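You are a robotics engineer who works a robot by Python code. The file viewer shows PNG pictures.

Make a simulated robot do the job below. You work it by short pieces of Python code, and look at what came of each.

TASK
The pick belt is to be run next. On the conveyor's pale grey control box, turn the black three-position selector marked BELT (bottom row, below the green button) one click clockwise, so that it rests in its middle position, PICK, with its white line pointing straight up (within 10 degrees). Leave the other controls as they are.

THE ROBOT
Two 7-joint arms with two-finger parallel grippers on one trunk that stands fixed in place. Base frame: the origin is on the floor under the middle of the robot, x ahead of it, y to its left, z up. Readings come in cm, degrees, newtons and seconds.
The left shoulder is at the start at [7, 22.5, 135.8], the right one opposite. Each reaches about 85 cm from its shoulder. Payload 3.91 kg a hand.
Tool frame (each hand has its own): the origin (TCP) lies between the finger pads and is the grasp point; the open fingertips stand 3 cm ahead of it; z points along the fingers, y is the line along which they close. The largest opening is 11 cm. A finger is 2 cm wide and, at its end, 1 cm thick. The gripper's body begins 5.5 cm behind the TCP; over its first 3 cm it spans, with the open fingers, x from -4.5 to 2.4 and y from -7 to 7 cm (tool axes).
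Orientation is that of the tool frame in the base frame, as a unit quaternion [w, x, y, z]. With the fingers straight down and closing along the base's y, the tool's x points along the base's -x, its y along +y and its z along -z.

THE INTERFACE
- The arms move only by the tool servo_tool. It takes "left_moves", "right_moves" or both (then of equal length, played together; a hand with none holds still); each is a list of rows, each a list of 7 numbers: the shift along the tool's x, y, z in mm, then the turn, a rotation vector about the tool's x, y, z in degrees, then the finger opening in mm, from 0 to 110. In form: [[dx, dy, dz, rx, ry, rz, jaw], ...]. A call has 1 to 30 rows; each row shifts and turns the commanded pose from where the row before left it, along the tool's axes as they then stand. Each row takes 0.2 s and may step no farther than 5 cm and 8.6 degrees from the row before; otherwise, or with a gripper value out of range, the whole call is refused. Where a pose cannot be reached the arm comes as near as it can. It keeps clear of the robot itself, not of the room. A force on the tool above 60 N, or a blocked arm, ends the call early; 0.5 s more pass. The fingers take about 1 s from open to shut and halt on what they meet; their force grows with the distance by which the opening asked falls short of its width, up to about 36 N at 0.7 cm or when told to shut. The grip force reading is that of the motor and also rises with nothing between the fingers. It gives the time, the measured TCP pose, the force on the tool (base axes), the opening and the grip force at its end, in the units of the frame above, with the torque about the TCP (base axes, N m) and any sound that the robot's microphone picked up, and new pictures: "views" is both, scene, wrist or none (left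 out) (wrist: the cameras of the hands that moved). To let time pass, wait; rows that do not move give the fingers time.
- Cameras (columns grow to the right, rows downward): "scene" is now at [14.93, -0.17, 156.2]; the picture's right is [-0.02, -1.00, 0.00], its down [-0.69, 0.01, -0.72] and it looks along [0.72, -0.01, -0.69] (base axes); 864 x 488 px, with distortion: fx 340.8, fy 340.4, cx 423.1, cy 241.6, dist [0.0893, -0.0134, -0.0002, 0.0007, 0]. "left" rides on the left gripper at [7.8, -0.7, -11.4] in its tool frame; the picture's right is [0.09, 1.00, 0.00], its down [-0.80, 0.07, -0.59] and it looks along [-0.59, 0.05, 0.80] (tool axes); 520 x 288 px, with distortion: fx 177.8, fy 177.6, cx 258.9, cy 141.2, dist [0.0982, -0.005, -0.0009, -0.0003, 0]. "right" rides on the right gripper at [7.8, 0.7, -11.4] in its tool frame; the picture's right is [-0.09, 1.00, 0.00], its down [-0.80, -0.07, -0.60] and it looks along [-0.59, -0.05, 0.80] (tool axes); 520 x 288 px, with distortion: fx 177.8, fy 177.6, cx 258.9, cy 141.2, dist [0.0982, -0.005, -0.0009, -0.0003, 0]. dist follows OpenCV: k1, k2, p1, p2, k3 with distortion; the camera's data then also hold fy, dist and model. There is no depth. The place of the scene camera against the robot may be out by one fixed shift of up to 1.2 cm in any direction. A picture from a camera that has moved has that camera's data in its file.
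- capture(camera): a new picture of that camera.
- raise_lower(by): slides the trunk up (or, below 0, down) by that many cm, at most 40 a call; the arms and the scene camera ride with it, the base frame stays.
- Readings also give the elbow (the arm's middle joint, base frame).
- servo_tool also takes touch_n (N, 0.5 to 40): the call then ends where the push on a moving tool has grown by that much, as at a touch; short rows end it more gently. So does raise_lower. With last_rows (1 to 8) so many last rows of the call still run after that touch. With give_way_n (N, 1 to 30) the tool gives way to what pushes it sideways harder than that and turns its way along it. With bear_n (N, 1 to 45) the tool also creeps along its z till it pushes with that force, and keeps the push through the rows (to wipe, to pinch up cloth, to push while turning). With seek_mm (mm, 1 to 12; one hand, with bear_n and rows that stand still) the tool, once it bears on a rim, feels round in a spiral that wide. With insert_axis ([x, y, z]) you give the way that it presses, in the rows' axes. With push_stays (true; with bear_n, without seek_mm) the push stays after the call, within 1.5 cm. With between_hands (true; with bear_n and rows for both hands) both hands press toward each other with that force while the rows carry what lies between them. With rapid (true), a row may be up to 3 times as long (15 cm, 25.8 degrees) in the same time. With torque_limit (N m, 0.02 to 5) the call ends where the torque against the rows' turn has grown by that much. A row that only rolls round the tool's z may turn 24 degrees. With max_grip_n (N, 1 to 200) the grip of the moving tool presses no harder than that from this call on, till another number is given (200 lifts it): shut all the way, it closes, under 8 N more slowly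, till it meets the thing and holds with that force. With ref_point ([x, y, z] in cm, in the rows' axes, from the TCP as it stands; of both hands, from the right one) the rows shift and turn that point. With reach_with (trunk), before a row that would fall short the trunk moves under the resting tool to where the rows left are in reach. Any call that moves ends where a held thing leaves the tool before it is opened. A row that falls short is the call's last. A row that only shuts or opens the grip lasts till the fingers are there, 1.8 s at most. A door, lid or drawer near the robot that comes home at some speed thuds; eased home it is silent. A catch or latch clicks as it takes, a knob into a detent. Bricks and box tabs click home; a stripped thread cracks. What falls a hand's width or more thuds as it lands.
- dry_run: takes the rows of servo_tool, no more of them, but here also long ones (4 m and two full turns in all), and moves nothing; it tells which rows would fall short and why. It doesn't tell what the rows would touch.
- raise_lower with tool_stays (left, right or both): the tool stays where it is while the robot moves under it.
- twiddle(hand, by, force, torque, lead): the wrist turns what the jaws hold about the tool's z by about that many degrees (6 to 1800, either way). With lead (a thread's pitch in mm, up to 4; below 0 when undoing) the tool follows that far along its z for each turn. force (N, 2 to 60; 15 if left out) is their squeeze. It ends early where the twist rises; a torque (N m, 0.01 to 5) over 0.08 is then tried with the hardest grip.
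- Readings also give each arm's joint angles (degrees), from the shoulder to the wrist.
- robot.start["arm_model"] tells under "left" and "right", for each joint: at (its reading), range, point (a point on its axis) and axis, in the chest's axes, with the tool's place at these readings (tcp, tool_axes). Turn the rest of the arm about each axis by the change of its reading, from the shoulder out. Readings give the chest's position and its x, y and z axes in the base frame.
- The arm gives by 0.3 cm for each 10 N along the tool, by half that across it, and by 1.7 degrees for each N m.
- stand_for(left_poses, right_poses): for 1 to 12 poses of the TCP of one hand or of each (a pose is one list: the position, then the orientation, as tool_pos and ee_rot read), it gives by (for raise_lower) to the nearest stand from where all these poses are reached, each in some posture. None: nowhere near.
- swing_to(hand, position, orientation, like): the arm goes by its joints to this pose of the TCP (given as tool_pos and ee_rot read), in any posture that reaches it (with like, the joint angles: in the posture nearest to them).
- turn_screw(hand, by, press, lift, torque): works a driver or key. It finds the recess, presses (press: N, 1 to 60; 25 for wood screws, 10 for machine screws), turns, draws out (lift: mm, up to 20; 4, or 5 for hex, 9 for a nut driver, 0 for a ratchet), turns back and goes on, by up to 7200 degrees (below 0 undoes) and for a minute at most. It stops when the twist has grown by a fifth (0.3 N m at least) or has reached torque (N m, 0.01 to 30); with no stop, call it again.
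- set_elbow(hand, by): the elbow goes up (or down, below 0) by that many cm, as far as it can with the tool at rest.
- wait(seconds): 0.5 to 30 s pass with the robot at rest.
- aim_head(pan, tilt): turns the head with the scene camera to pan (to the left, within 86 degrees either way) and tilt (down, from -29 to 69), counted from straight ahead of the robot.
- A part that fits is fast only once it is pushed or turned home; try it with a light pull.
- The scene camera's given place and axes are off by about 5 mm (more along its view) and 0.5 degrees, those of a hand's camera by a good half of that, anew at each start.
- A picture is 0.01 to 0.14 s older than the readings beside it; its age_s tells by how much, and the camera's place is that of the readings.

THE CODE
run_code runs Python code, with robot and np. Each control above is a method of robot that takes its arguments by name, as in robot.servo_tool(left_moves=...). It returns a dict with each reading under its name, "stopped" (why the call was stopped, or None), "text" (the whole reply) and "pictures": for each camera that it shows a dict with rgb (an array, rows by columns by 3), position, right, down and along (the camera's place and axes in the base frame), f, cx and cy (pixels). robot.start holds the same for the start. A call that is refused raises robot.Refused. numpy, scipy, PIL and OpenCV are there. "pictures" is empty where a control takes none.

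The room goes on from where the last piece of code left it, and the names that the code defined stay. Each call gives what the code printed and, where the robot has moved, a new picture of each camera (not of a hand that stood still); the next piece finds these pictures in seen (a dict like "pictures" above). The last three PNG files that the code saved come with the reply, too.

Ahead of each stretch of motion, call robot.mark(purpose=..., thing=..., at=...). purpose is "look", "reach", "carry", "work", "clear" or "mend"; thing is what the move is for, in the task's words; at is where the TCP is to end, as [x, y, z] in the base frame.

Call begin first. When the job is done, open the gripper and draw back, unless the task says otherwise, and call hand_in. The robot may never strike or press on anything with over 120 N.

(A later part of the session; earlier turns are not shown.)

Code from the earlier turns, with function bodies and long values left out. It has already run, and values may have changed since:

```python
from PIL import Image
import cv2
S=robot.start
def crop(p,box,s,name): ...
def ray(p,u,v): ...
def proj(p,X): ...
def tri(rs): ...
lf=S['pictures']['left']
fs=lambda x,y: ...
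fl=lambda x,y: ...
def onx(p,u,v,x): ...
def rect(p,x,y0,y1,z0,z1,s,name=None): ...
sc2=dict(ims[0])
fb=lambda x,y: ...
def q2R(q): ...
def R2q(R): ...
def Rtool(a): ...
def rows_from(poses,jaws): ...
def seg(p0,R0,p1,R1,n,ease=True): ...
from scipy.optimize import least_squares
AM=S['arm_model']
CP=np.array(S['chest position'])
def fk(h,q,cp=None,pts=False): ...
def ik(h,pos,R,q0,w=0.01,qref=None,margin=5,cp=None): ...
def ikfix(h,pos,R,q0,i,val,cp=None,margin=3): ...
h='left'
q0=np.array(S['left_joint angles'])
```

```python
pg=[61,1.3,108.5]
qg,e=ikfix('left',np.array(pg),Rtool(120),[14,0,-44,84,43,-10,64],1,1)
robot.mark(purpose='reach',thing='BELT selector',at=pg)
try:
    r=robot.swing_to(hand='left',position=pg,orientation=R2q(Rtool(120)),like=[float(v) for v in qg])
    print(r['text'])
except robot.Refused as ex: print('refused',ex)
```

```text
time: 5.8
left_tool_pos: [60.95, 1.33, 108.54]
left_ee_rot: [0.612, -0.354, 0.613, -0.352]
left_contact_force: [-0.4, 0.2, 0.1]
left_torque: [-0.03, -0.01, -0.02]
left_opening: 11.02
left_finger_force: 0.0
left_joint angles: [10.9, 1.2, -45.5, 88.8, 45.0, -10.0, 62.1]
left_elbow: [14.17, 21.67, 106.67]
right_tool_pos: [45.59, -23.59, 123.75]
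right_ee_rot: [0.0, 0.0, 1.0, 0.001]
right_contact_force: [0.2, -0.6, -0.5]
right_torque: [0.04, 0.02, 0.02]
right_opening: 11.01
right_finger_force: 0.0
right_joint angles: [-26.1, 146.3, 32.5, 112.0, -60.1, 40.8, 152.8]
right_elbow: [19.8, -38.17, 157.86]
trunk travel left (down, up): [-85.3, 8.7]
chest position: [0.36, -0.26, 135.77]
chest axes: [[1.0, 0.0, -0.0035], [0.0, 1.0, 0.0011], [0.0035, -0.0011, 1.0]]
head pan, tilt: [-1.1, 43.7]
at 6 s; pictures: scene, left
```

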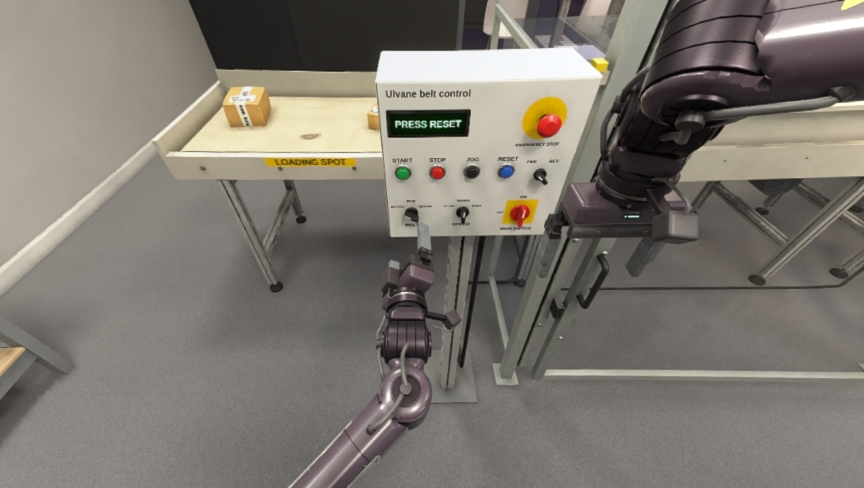

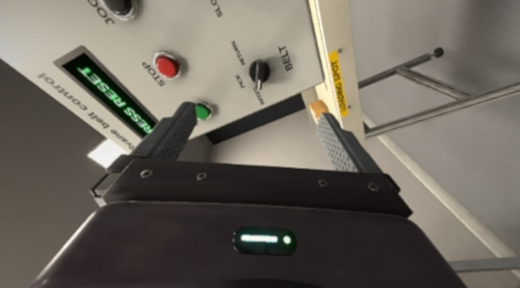

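```python
np.set_printoptions(precision=2,suppress=True,linewidth=150)
def avg(cam,n=5):
    ims=[robot.capture(camera=cam)['pictures'][cam] for i in range(n)]
    p=dict(ims[-1]);p['rgb']=np.mean([i['rgb'] for i in ims],0).astype(np.uint8);return p
l1=avg('left');s1=avg('scene')
print(l1['position'],s1['position'])
crop(l1,(210,20,330,120),10,'a.png')
A=rect(l1,74,8,-8,124,100,40);B=rect(s1,74,8,-8,124,100,40)
Image.fromarray(np.hstack([A,B])).save('b.png')
```

```text
[ 49.67  -5.85 105.22] [ 14.89  -0.36 156.24]
at 6 s; pictures: a.png, b.png
```

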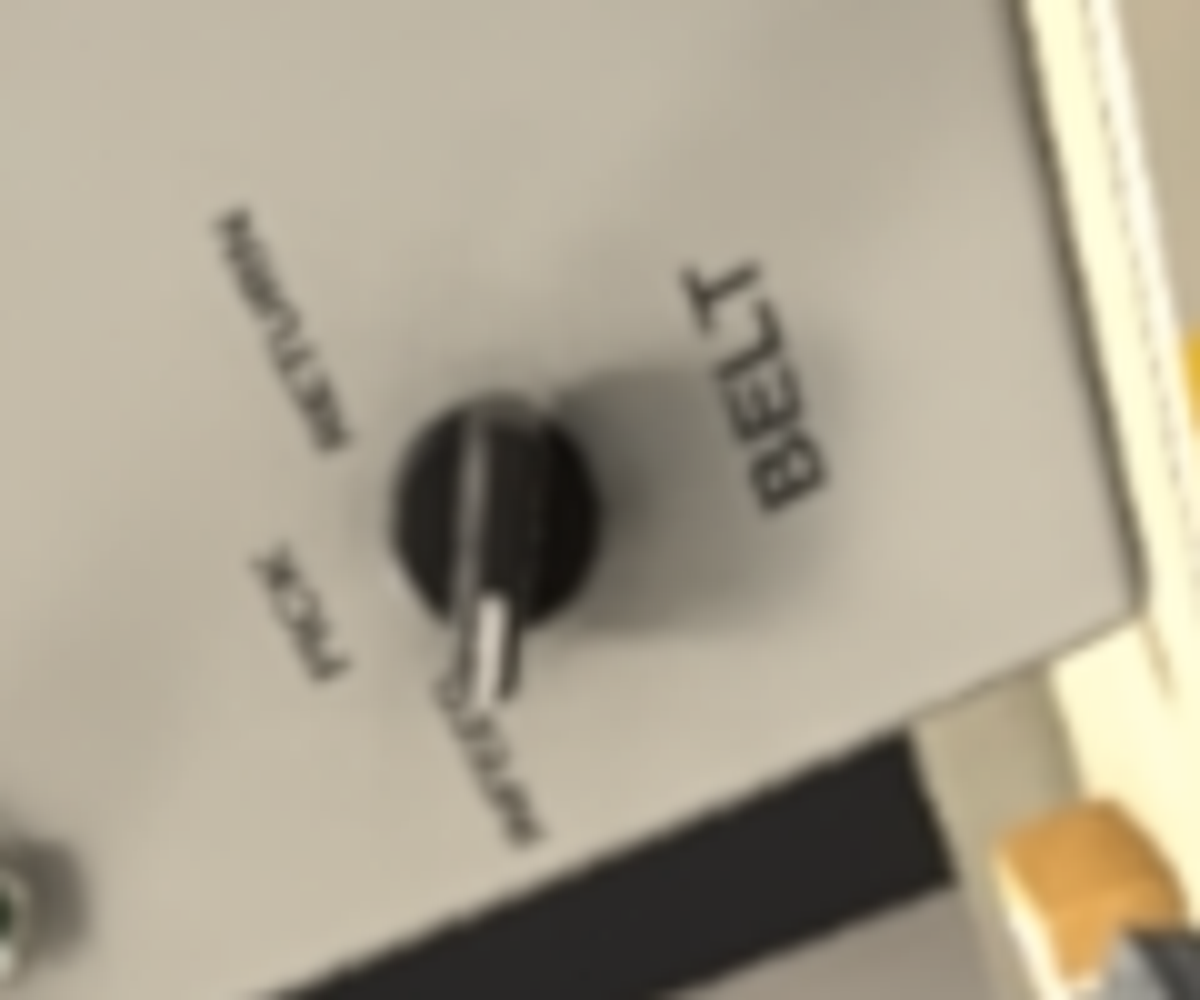

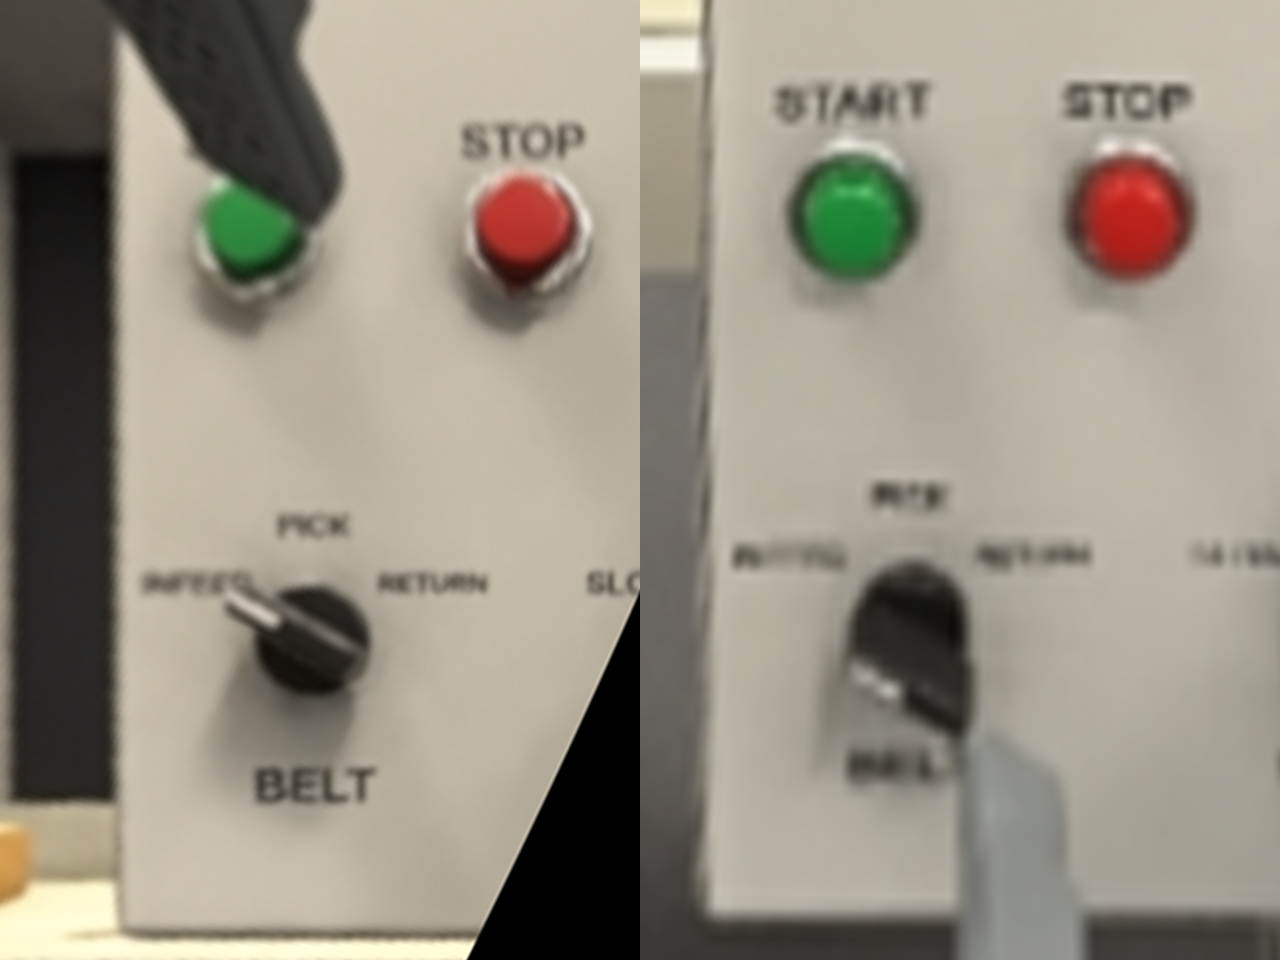

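```python
from PIL import ImageDraw
st=r
def T(st): return np.array(st['left_tool_pos']),q2R(st['left_ee_rot'])
def overlay(p,pts,box,s,name):
    im=Image.fromarray(p['rgb']).crop(box);im=im.resize((im.width*s,im.height*s),Image.BICUBIC);d=ImageDraw.Draw(im)
    for u,v in proj(p,np.array(pts)):
        x=(u+.5-box[0])*s;y=(v+.5-box[1])*s;d.ellipse((x-3,y-3,x+3,y+3),fill=(255,0,0))
    im.save(name)
p1,R1=T(st);p0,R0=T(S)
tp=[[x,y,3] for x in(-1,0,1) for y in(-5.5,5.5,-6.5,6.5)]
overlay(lf,p0+R0.apply(tp),(130,90,390,210),6,'a.png')
A=rect(l1,74,8,-20,137,100,28);B=rect(sc2,74,8,-20,137,100,28)
Image.fromarray(np.hstack([A,B])).save('b.png')
A=rect(lf,74,-4,-32,130,100,28);B=rect(sc2,74,-4,-32,130,100,28)
Image.fromarray(np.hstack([A,B])).save('c.png')
```

```text
at 6 s; pictures: a.png, b.png, c.png
```

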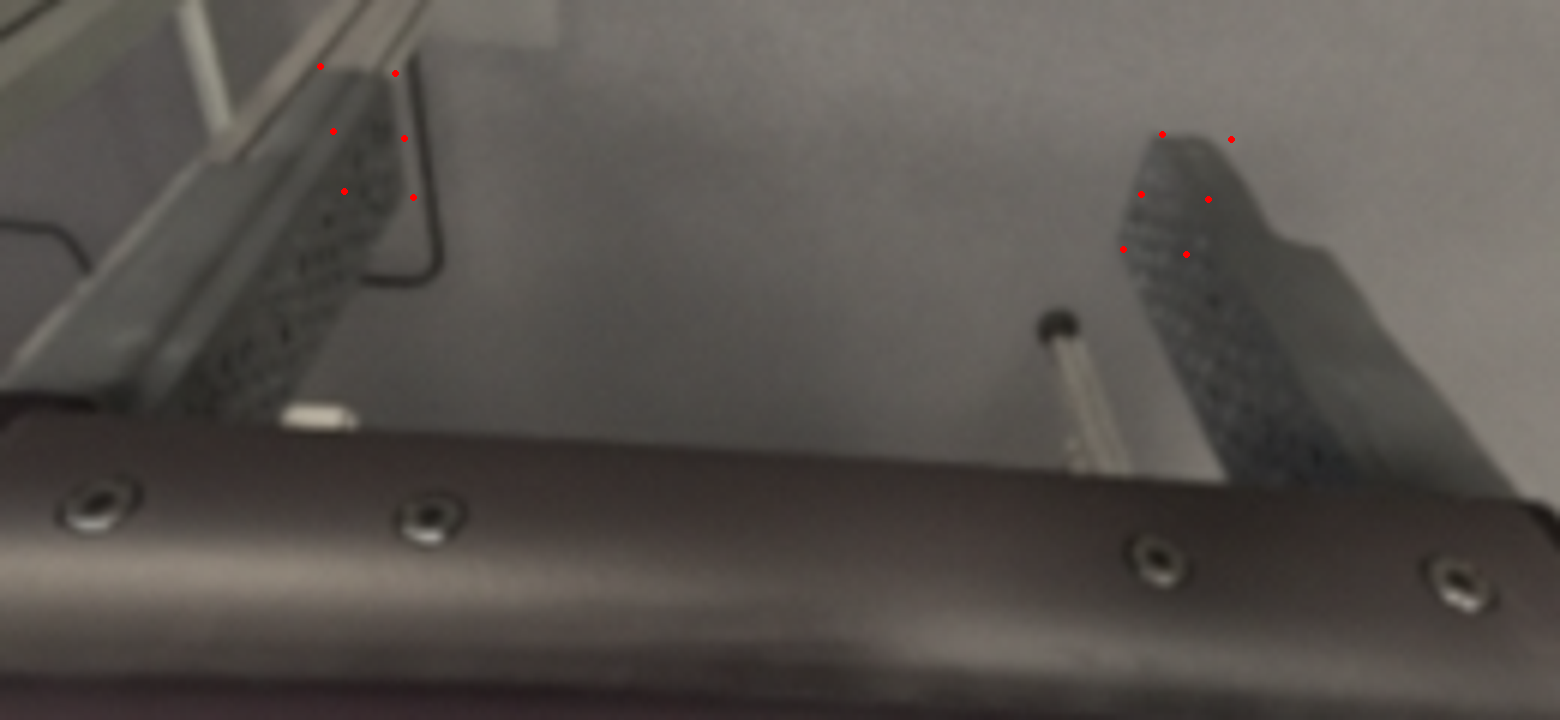

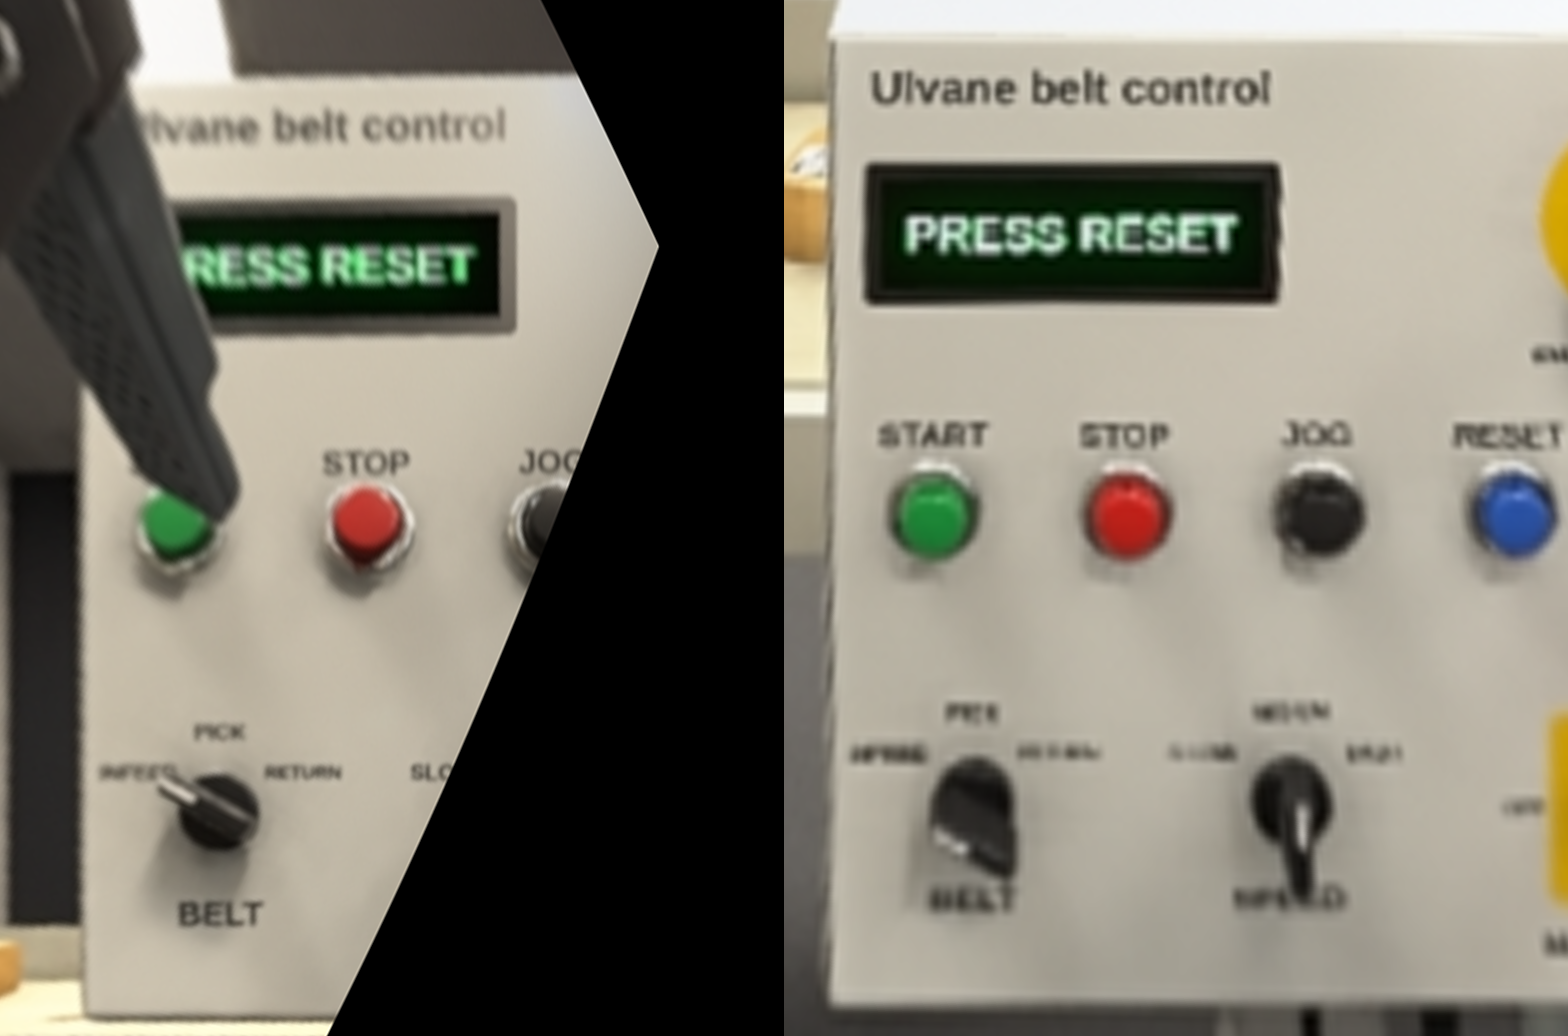

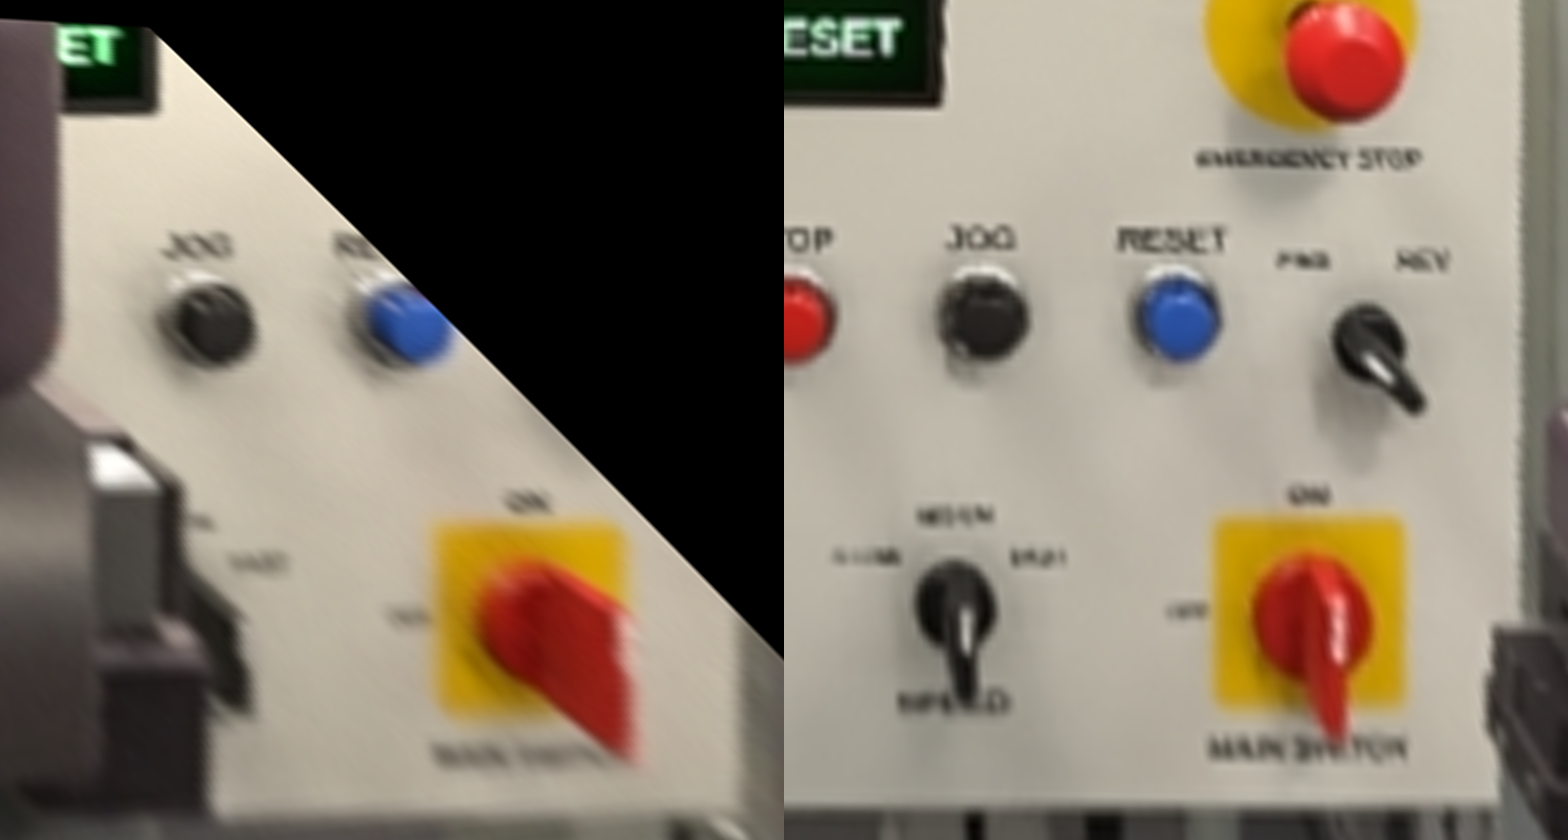

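```python
def unrect(p,x,y0,z0,s,u,v): return proj(p,np.array([x,y0-u/s,z0-v/s]))[0]
obs=[]
def add(name,key,uv): obs.append((name,key,np.array(uv)))
cams={'s0':(sc2,'s'),'s1':(s1,'s'),'l0':(lf,'l'),'l1':(l1,'l')}
for n,a,b in[('belt',(220,914),(971,900)),('pick',(219,732),(972,713)),('ret',(303,772),(1060,753)),('stop',(366,463),(1125,436)),('O',(549,461),(1313,435)),('l',(502,124),(1267,86)),('b',(286,129),(1041,90)),('bl',(85,1016),(831,1005))]:
    add(n,'l1',unrect(l1,74,8,137,28,*a));add(n,'s0',unrect(sc2,74,8,137,28,b[0]-784,b[1]))
for n,a,b in[('O',(195,247),(977,239)),('on',(527,502),(1309,495)),('fast',(259,563),(1038,558)),('ytl',(436,522),(1214,516)),('ytr',(627,522),(1405,516)),('ybl',(436,718),(1214,709)),('off',(408,617),(1188,610))]:
    add(n,'l0',unrect(lf,74,-4,130,28,*a))
    if n!='O': add(n,'s0',unrect(sc2,74,-4,130,28,b[0]-784,b[1]))
# free 3D points: the white line's ends
for n,a,b in[('W0',(277,625),(903,697)),('W1',(226,596),(853,670))]:
    add(n,'l1',unrect(l1,74,8,124,40,*a));add(n,'s1',unrect(s1,74,8,124,40,b[0]-640,b[1]))
def corr(p,e):
    R=np.array([p['right'],p['down'],p['along']]).T;q=dict(p)
    q['position']=p['position']+R@e[:3];R=R@cv2.Rodrigues(np.radians(e[3:]))[0]
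    q['right'],q['down'],q['along']=R.T;return q
tipsW=p0+R0.apply([[0,-5.5,3],[0,5.5,3]]);tipsUV=proj(lf,tipsW)+np.array([[-1.3,0],[-1.3,-.3]])
def ba():
    names=sorted({o[0] for o in obs})
    def un(x): return x[:6],x[6:12],x[12],x[13],dict(zip(names,x[14:].reshape(-1,3)))
    def f(x):
        es,el,px,yaw,P=un(x);C={k:corr(p,es if t=='s' else el) for k,(p,t) in cams.items()}
        res=[(proj(C[k],P[n])[0]-uv)/.35 for n,k,uv in obs]
        res+=[[(P[n][0]-px-yaw*P[n][1])/.02] for n in names if n[0]!='W']
        res+=[es/[.7,.7,1,.4,.4,.4],el/[.2,.2,.3,.3,.3,.3],((proj(C['l0'],tipsW)-tipsUV)/.8).ravel()]
        return np.concatenate(res)
    X0=[]
    for n in names:
        o=[o for o in obs if o[0]==n][0];X0+=list(onx(cams[o[1]][0],*o[2],74))
    s=least_squares(f,np.r_[np.zeros(12),74,0,X0]);es,el,px,yaw,P=un(s.x)
    sd=np.sqrt(np.diag(np.linalg.inv(s.jac.T@s.jac)))
    print('cost',s.cost,'scene',es,'hand',el,'px',px,sd[12],'yaw',np.degrees(yaw),np.degrees(sd[13]))
    for n in names: print(n,P[n])
    return es,el,px,yaw,P
es,el,px,yaw,P=ba()
```

```text
cost 6.674807459444223 scene [ 0.28 -0.17  0.25 -0.02  0.34  0.21] hand [ 0.14 -0.06 -0.09 -0.37 -0.09  0.01] px 74.92503374613344 0.11271323210780022 yaw 0.3942209937568128 0.4157698189767894
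O [ 74.85 -11.73 121.02]
W0 [ 72.35   0.69 108.1 ]
W1 [ 72.33   1.89 108.78]
b [ 74.91  -1.96 133.5 ]
belt [ 74.93   0.51 104.25]
bl [ 74.96   5.56 100.45]
fast [ 74.83 -13.97 109.54]
l [ 74.86 -10.03 133.61]
off [ 74.79 -19.36 107.63]
on [ 74.76 -23.72 111.8 ]
pick [ 74.93   0.53 111.02]
ret [ 74.91  -2.61 109.53]
stop [ 74.89  -4.96 121.01]
ybl [ 74.79 -20.32 104.02]
ytl [ 74.78 -20.35 111.08]
ytr [ 74.73 -27.25 111.11]
at 6 s; pictures: none, as the robot has not moved
```

```python
ax=np.array([70.6,0.52,108.0])
pc=np.array(pg,float);Rc=Rtool(120)
fx=np.array([0,.06,.17,.31,.46,.6,.72,.82,.9,.96,1]);fy=np.array([0,.12,.32,.55,.76,.92,1,1,1,1,1])
PP=[(pc+(ax-pc)*[a,b,b],Rc) for a,b in zip(fx,fy)]
rows=rows_from(PP,[92,74,56,40,30,30,30,30,30,30])
d=robot.dry_run(left_moves=rows+[[0,0,0,0,0,7.5,30]]*8);print(d['text'])
if 'fall short' not in d['text']:
    robot.mark(purpose='reach',thing='BELT selector',at=[float(v) for v in ax])
    st=robot.servo_tool(left_moves=rows);print(st['text'])
```

```text
every row is in reach
time: 8.2
left_tool_pos: [70.59, 0.45, 107.96]
left_ee_rot: [0.612, -0.355, 0.613, -0.352]
left_contact_force: [-0.4, 1.1, -0.5]
left_torque: [0.05, -0.01, -0.02]
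left_opening: 2.96
left_finger_force: 0.1
left_joint angles: [25.4, -5.9, -39.7, 66.1, 38.0, -6.8, 69.6]
left_elbow: [21.09, 18.4, 109.51]
right_tool_pos: [45.61, -23.58, 123.76]
right_ee_rot: [0.0, 0.0, 1.0, 0.001]
right_contact_force: [0.3, 0.0, 0.4]
right_torque: [0.0, 0.02, 0.0]
right_opening: 11.01
right_finger_force: 0.1
right_joint angles: [-26.0, 146.3, 32.6, 112.2, -60.2, 40.8, 152.9]
right_elbow: [19.33, -38.32, 158.25]
left joints allow a turn about the tool's z of: [360.0, -10.0]
trunk travel left (down, up): [-85.3, 8.7]
chest position: [0.52, -0.15, 135.78]
chest axes: [[1.0, 0.0, -0.004], [0.0, 1.0, 0.0012], [0.004, -0.0012, 1.0]]
head pan, tilt: [-1.1, 43.7]
at 8 s; pictures: scene, left
```

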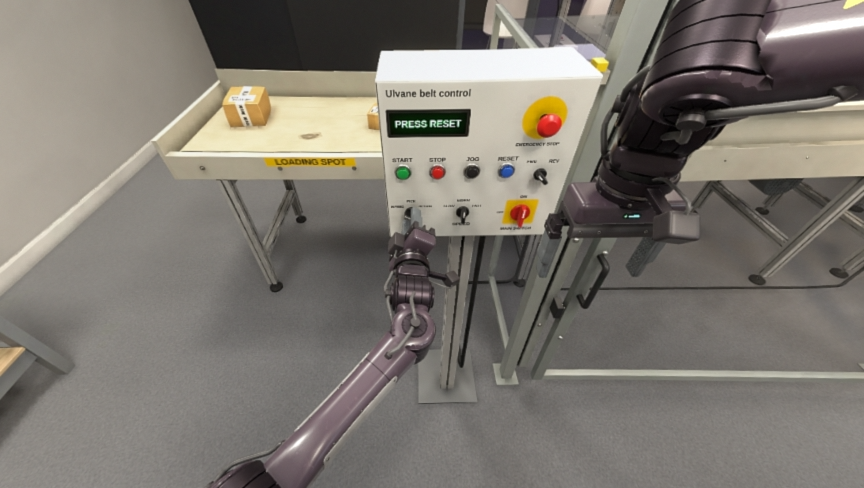

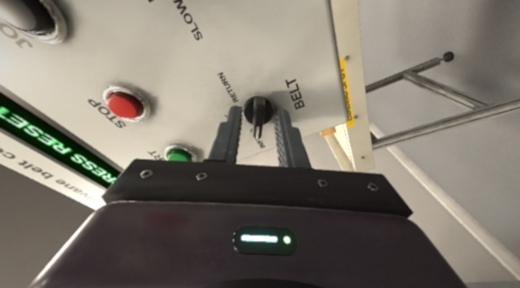

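```python
l2=avg('left');l2c=corr(l2,el);l1c=corr(l1,el)
p2,R2=T(st)
overlay(l2c,list(p2+R2.apply([[x,y,3] for x in(-1,1) for y in(-1.48,1.48)]))+[P['W0'],P['W1'],[72.33,p2[1],p2[2]],[74.6,p2[1],p2[2]],P['belt'],P['ret']],(205,65,315,165),10,'a.png')
A=rect(l1c,74.93,7,-8,123,100,40);B=rect(l2c,74.93,7,-8,123,100,40)
Image.fromarray(np.hstack([A,B])).save('b.png')
print(robot.dry_run(left_moves=[[0,0,0,0,0,7.5,0]]*9+[[0,0,-25,0,0,0,30]]*4)['text'])
```

```text
every row is in reach
at 8 s; pictures: scene, a.png, b.png
```

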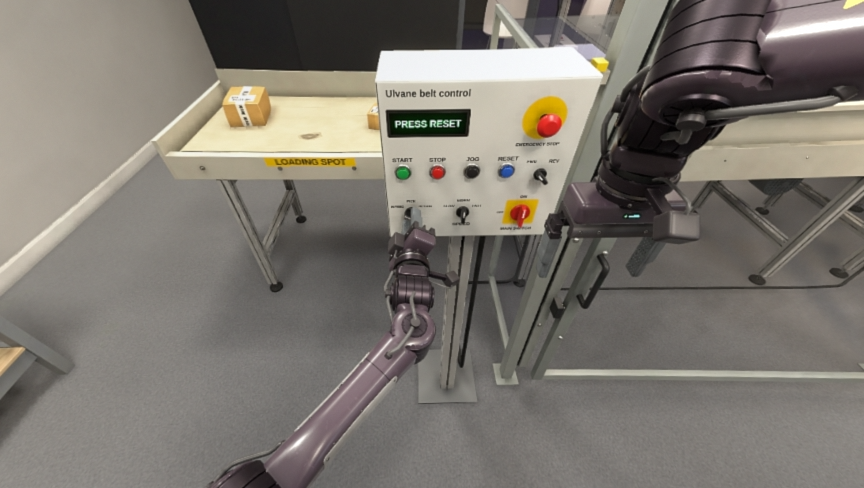

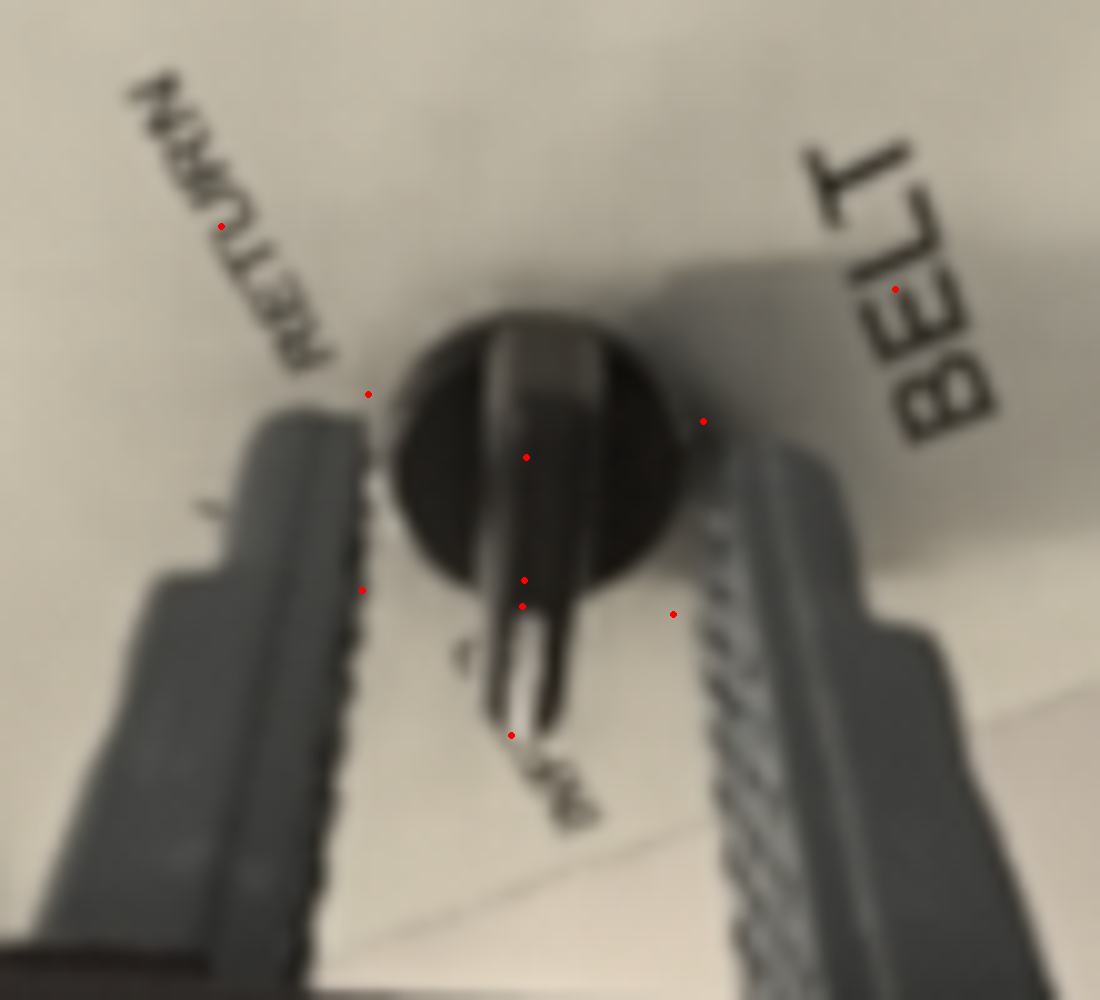

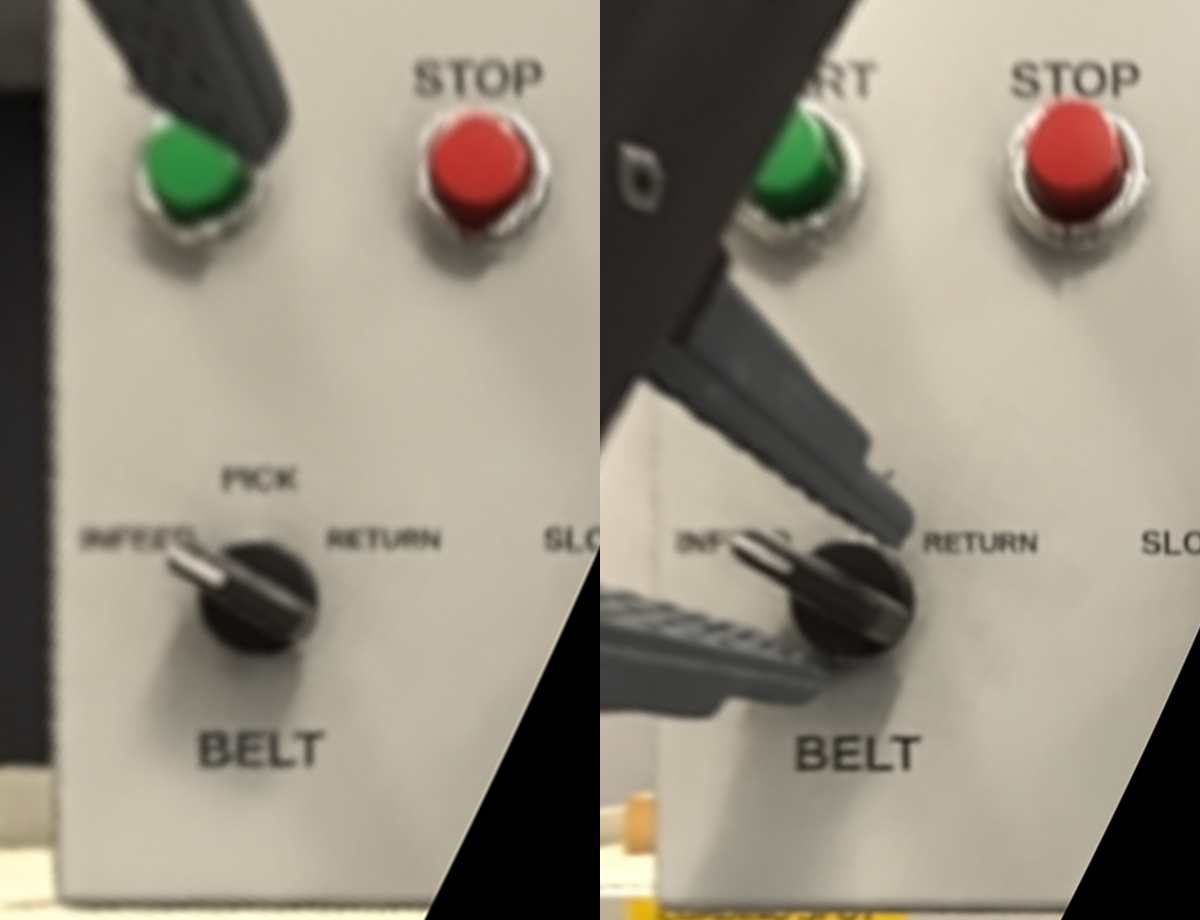

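```python
robot.mark(purpose='reach',thing='BELT selector',at=[float(v) for v in ax])
st=robot.servo_tool(left_moves=[[0,0,0,0,0,0,0]],max_grip_n=20);print(st['text'])
```

```text
time: 9.8
left_tool_pos: [70.56, 0.42, 107.98]
left_ee_rot: [0.614, -0.353, 0.612, -0.352]
left_contact_force: [-0.9, -1.1, 0.8]
left_mean force: [-0.09, -0.38, 0.21]
left_torque: [0.01, -0.04, 0.01]
left_opening: 0.88
left_finger_force: 18.7
left_joint angles: [25.4, -5.8, -39.7, 66.0, 38.0, -6.4, 69.6]
left_elbow: [21.09, 18.4, 109.51]
right_tool_pos: [45.53, -23.63, 123.75]
right_ee_rot: [0.0, 0.0, 1.0, 0.001]
right_contact_force: [-0.5, -0.5, -0.3]
right_mean force: [-0.06, -0.01, -0.1]
right_torque: [0.01, 0.01, 0.0]
right_opening: 11.01
right_finger_force: 0.1
right_joint angles: [-26.0, 146.3, 32.6, 112.1, -60.2, 40.9, 152.8]
right_elbow: [19.8, -38.2, 158.0]
left joints allow a turn about the tool's z of: [360.0, -10.0]
trunk travel left (down, up): [-85.3, 8.7]
chest position: [0.51, -0.24, 135.71]
chest axes: [[1.0, -0.0002, -0.0038], [0.0002, 1.0, 0.0016], [0.0038, -0.0016, 1.0]]
head pan, tilt: [-1.1, 43.7]
at 10 s; pictures: scene, left
```

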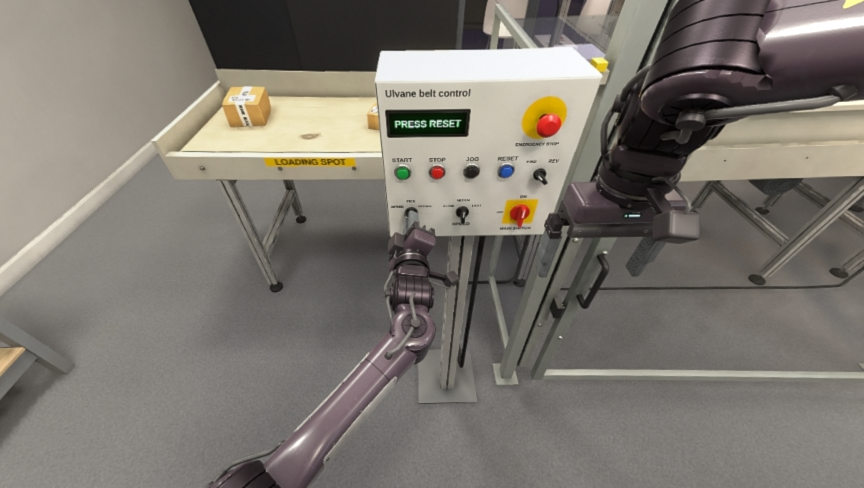

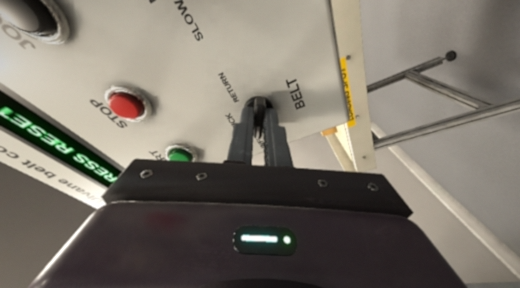

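```python
robot.mark(purpose='work',thing='BELT selector',at=[float(v) for v in ax])
st=robot.servo_tool(left_moves=[[0,0,0,0,0,a,0] for a in(3,6,7,7,7,7,7,7,6,3)],torque_limit=1.0);print(st['text'])
l3=avg('left');rect(corr(l3,el),72.33,7,-6,115,101,60,'a.png')
```

```text
time: 12.3
left_tool_pos: [70.55, 0.42, 107.98]
left_ee_rot: [0.707, 0.002, 0.707, 0.0]
left_contact_force: [-0.3, -1.5, 1.5]
left_torque: [0.03, -0.04, -0.06]
left_opening: 0.88
left_finger_force: 18.8
left_joint angles: [33.9, 2.1, -57.8, 63.8, 46.5, -17.0, 25.0]
left_elbow: [24.55, 22.07, 111.41]
right_tool_pos: [45.46, -23.52, 123.65]
right_ee_rot: [0.0, 0.0, 1.0, 0.001]
right_contact_force: [0.2, 1.0, 0.7]
right_torque: [0.02, 0.01, -0.03]
right_opening: 11.01
right_finger_force: 0.0
right_joint angles: [-26.0, 146.3, 32.6, 112.1, -60.2, 40.8, 152.8]
right_elbow: [19.81, -38.33, 157.85]
left joints allow a turn about the tool's z of: [340.0, -70.0]
trunk travel left (down, up): [-85.3, 8.7]
chest position: [0.6, -0.16, 135.81]
chest axes: [[1.0, 0.0, -0.0037], [0.0, 1.0, 0.0013], [0.0037, -0.0013, 1.0]]
head pan, tilt: [-1.1, 43.7]
heard: click
at 12 s; pictures: scene, left, a.png
```

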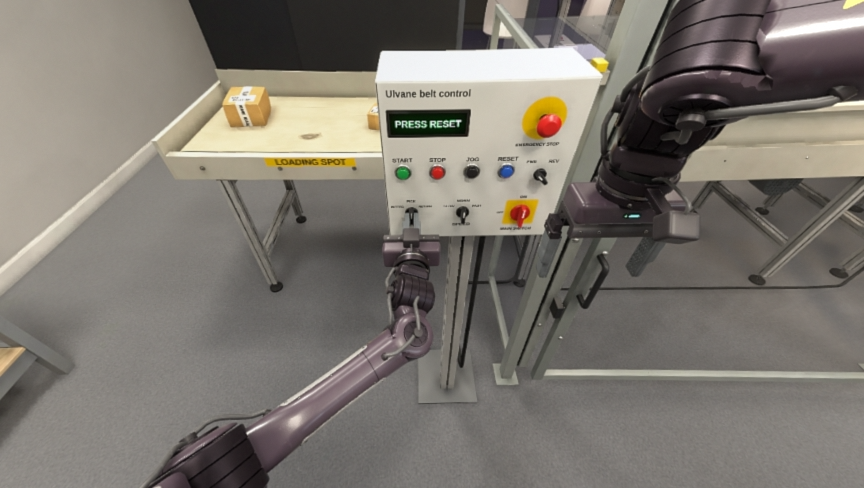

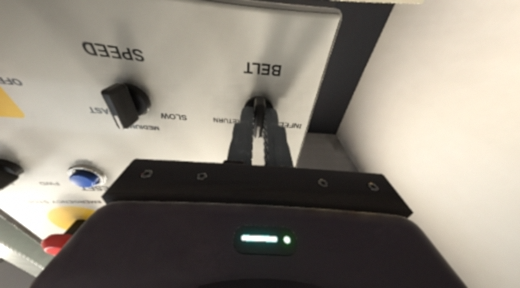

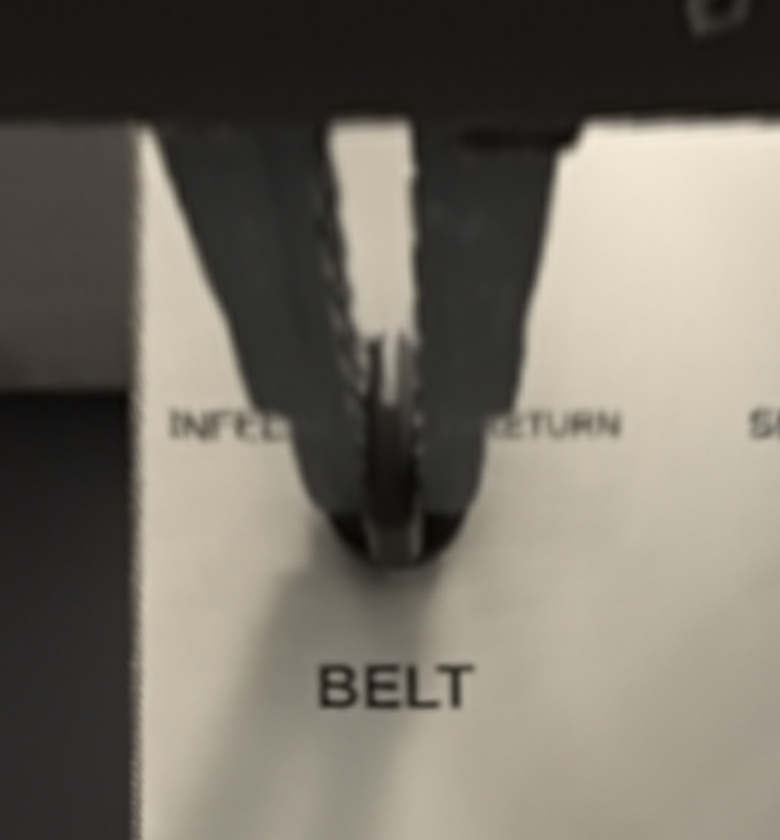

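```python
robot.mark(purpose='clear',thing='BELT selector',at=[57.6,0.52,108.0])
st=robot.servo_tool(left_moves=[[0,0,0,0,0,0,40]]+[[0,0,-d,0,0,0,40] for d in(8,18,26,28,26,16,8)]);print(st['text'])
l4=avg('left');s4=avg('scene')
W=rect(corr(l4,el),72.33,7,-6,115,101,60,'a.png')
A=rect(corr(sc2,es),74.9,8,-33,137,99,18);B=rect(corr(s4,es),74.9,8,-33,137,99,18)
Image.fromarray(np.hstack([A,B])).save('b.png')
g=W.mean(2);ys=np.arange(350,400);xs=[]
for y in ys:
    row=g[y,375:405];w=np.clip(row-(row.max()*.6+row.min()*.4),0,None);xs.append((w*np.arange(375,405)).sum()/w.sum())
print('line angle from up',np.degrees(np.arctan(-np.polyfit(ys,xs,1)[0])))
```

```text
time: 14.9
left_tool_pos: [57.64, 0.75, 107.92]
left_ee_rot: [0.707, 0.002, 0.708, 0.002]
left_contact_force: [-0.3, -0.4, 0.0]
left_torque: [-0.01, -0.03, -0.01]
left_opening: 4.02
left_finger_force: 0.1
left_joint angles: [20.8, 11.5, -66.9, 90.3, 62.7, -20.4, 11.7]
left_elbow: [18.24, 26.78, 108.21]
right_tool_pos: [45.49, -23.53, 123.63]
right_ee_rot: [0.0, 0.0, 1.0, 0.001]
right_contact_force: [0.1, 1.2, 0.1]
right_torque: [0.02, 0.03, -0.03]
right_opening: 11.01
right_finger_force: 0.2
right_joint angles: [-26.1, 146.3, 32.5, 111.9, -60.2, 40.9, 152.7]
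right_elbow: [19.73, -38.33, 157.8]
left joints allow a turn about the tool's z of: [200.0, -150.0]
trunk travel left (down, up): [-85.3, 8.7]
chest position: [0.57, -0.12, 135.78]
chest axes: [[1.0, 0.0, -0.0034], [0.0, 1.0, 0.001], [0.0034, -0.001, 1.0]]
head pan, tilt: [-1.1, 43.7]
line angle from up 2.160788408730521
at 15 s; pictures: scene, left, a.png, b.png
```

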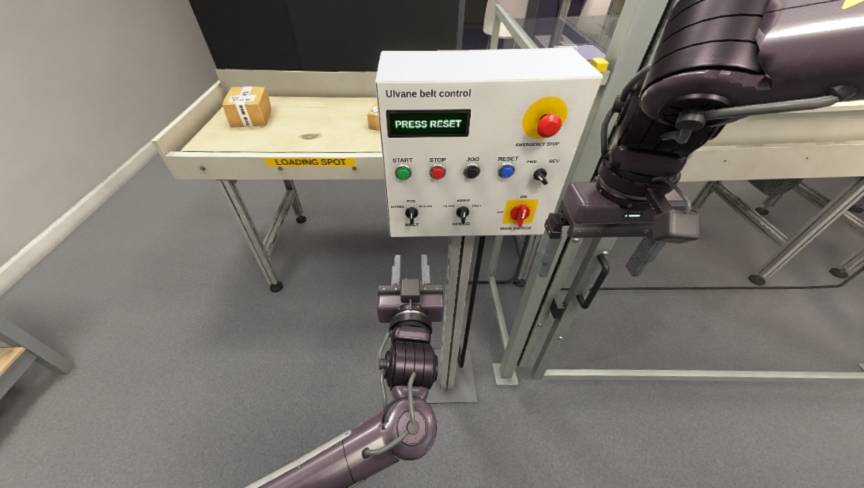

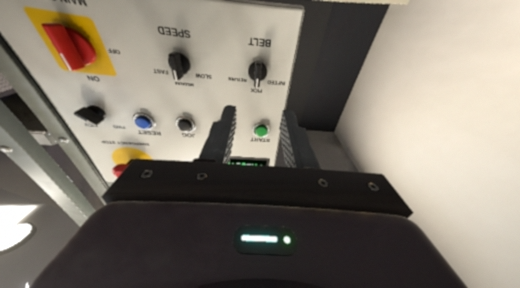

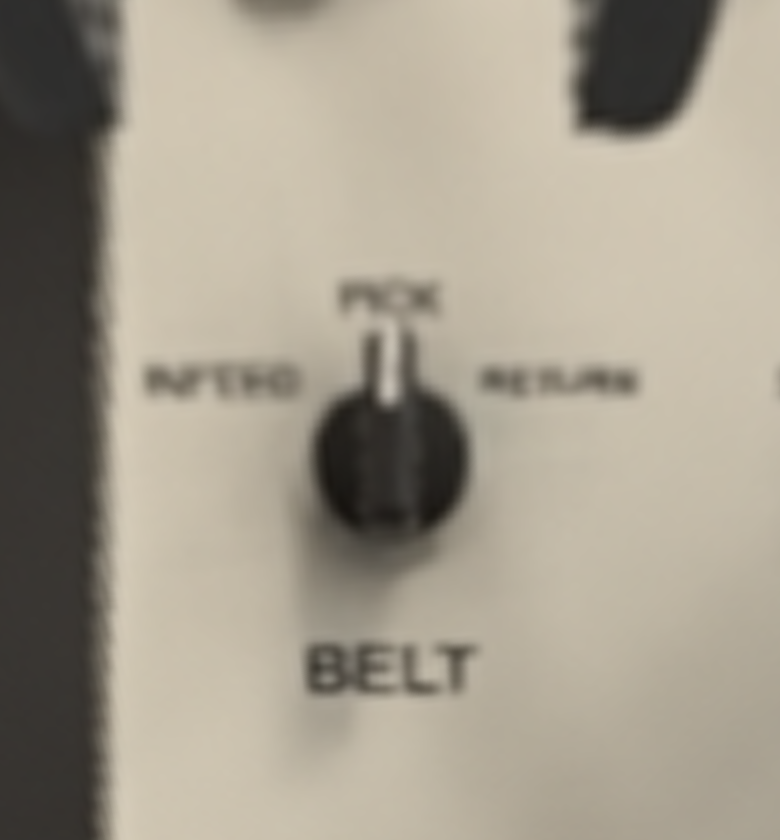

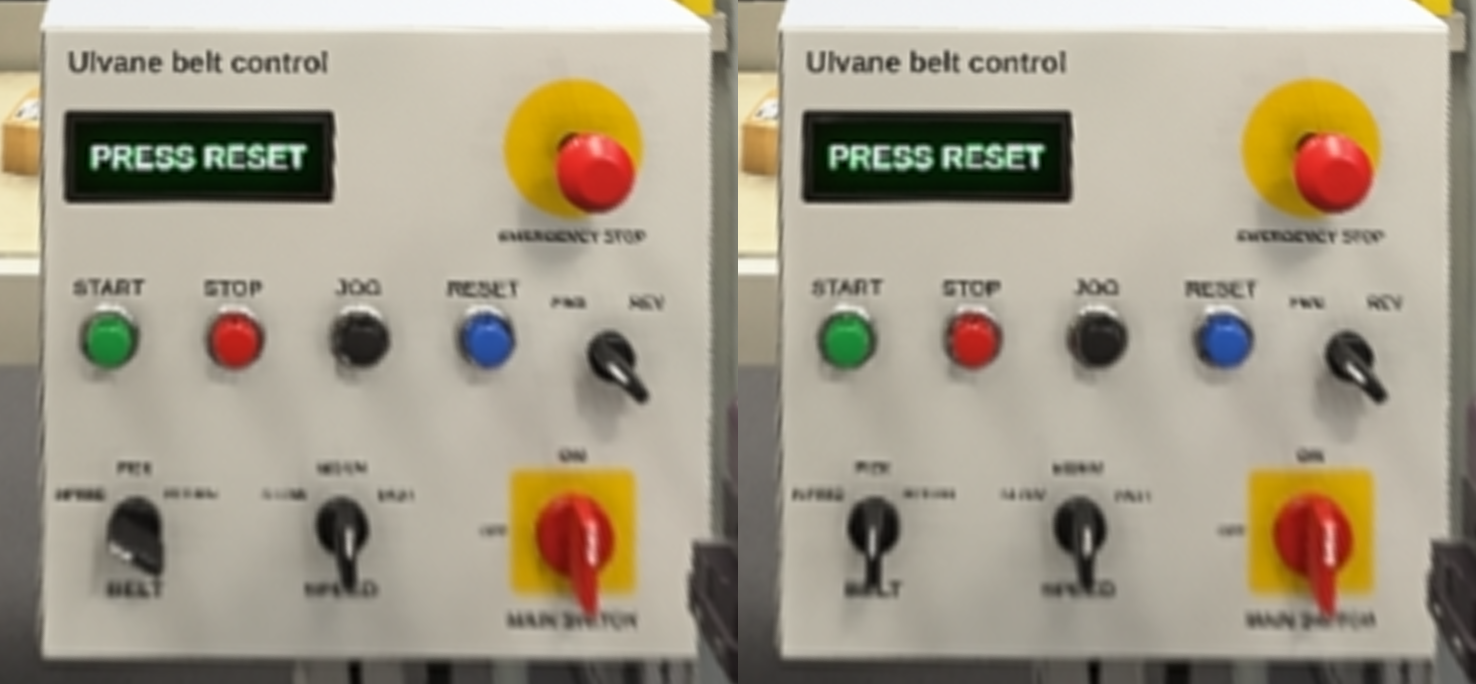

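Request:
hand_in()

```text
Handed in.
```

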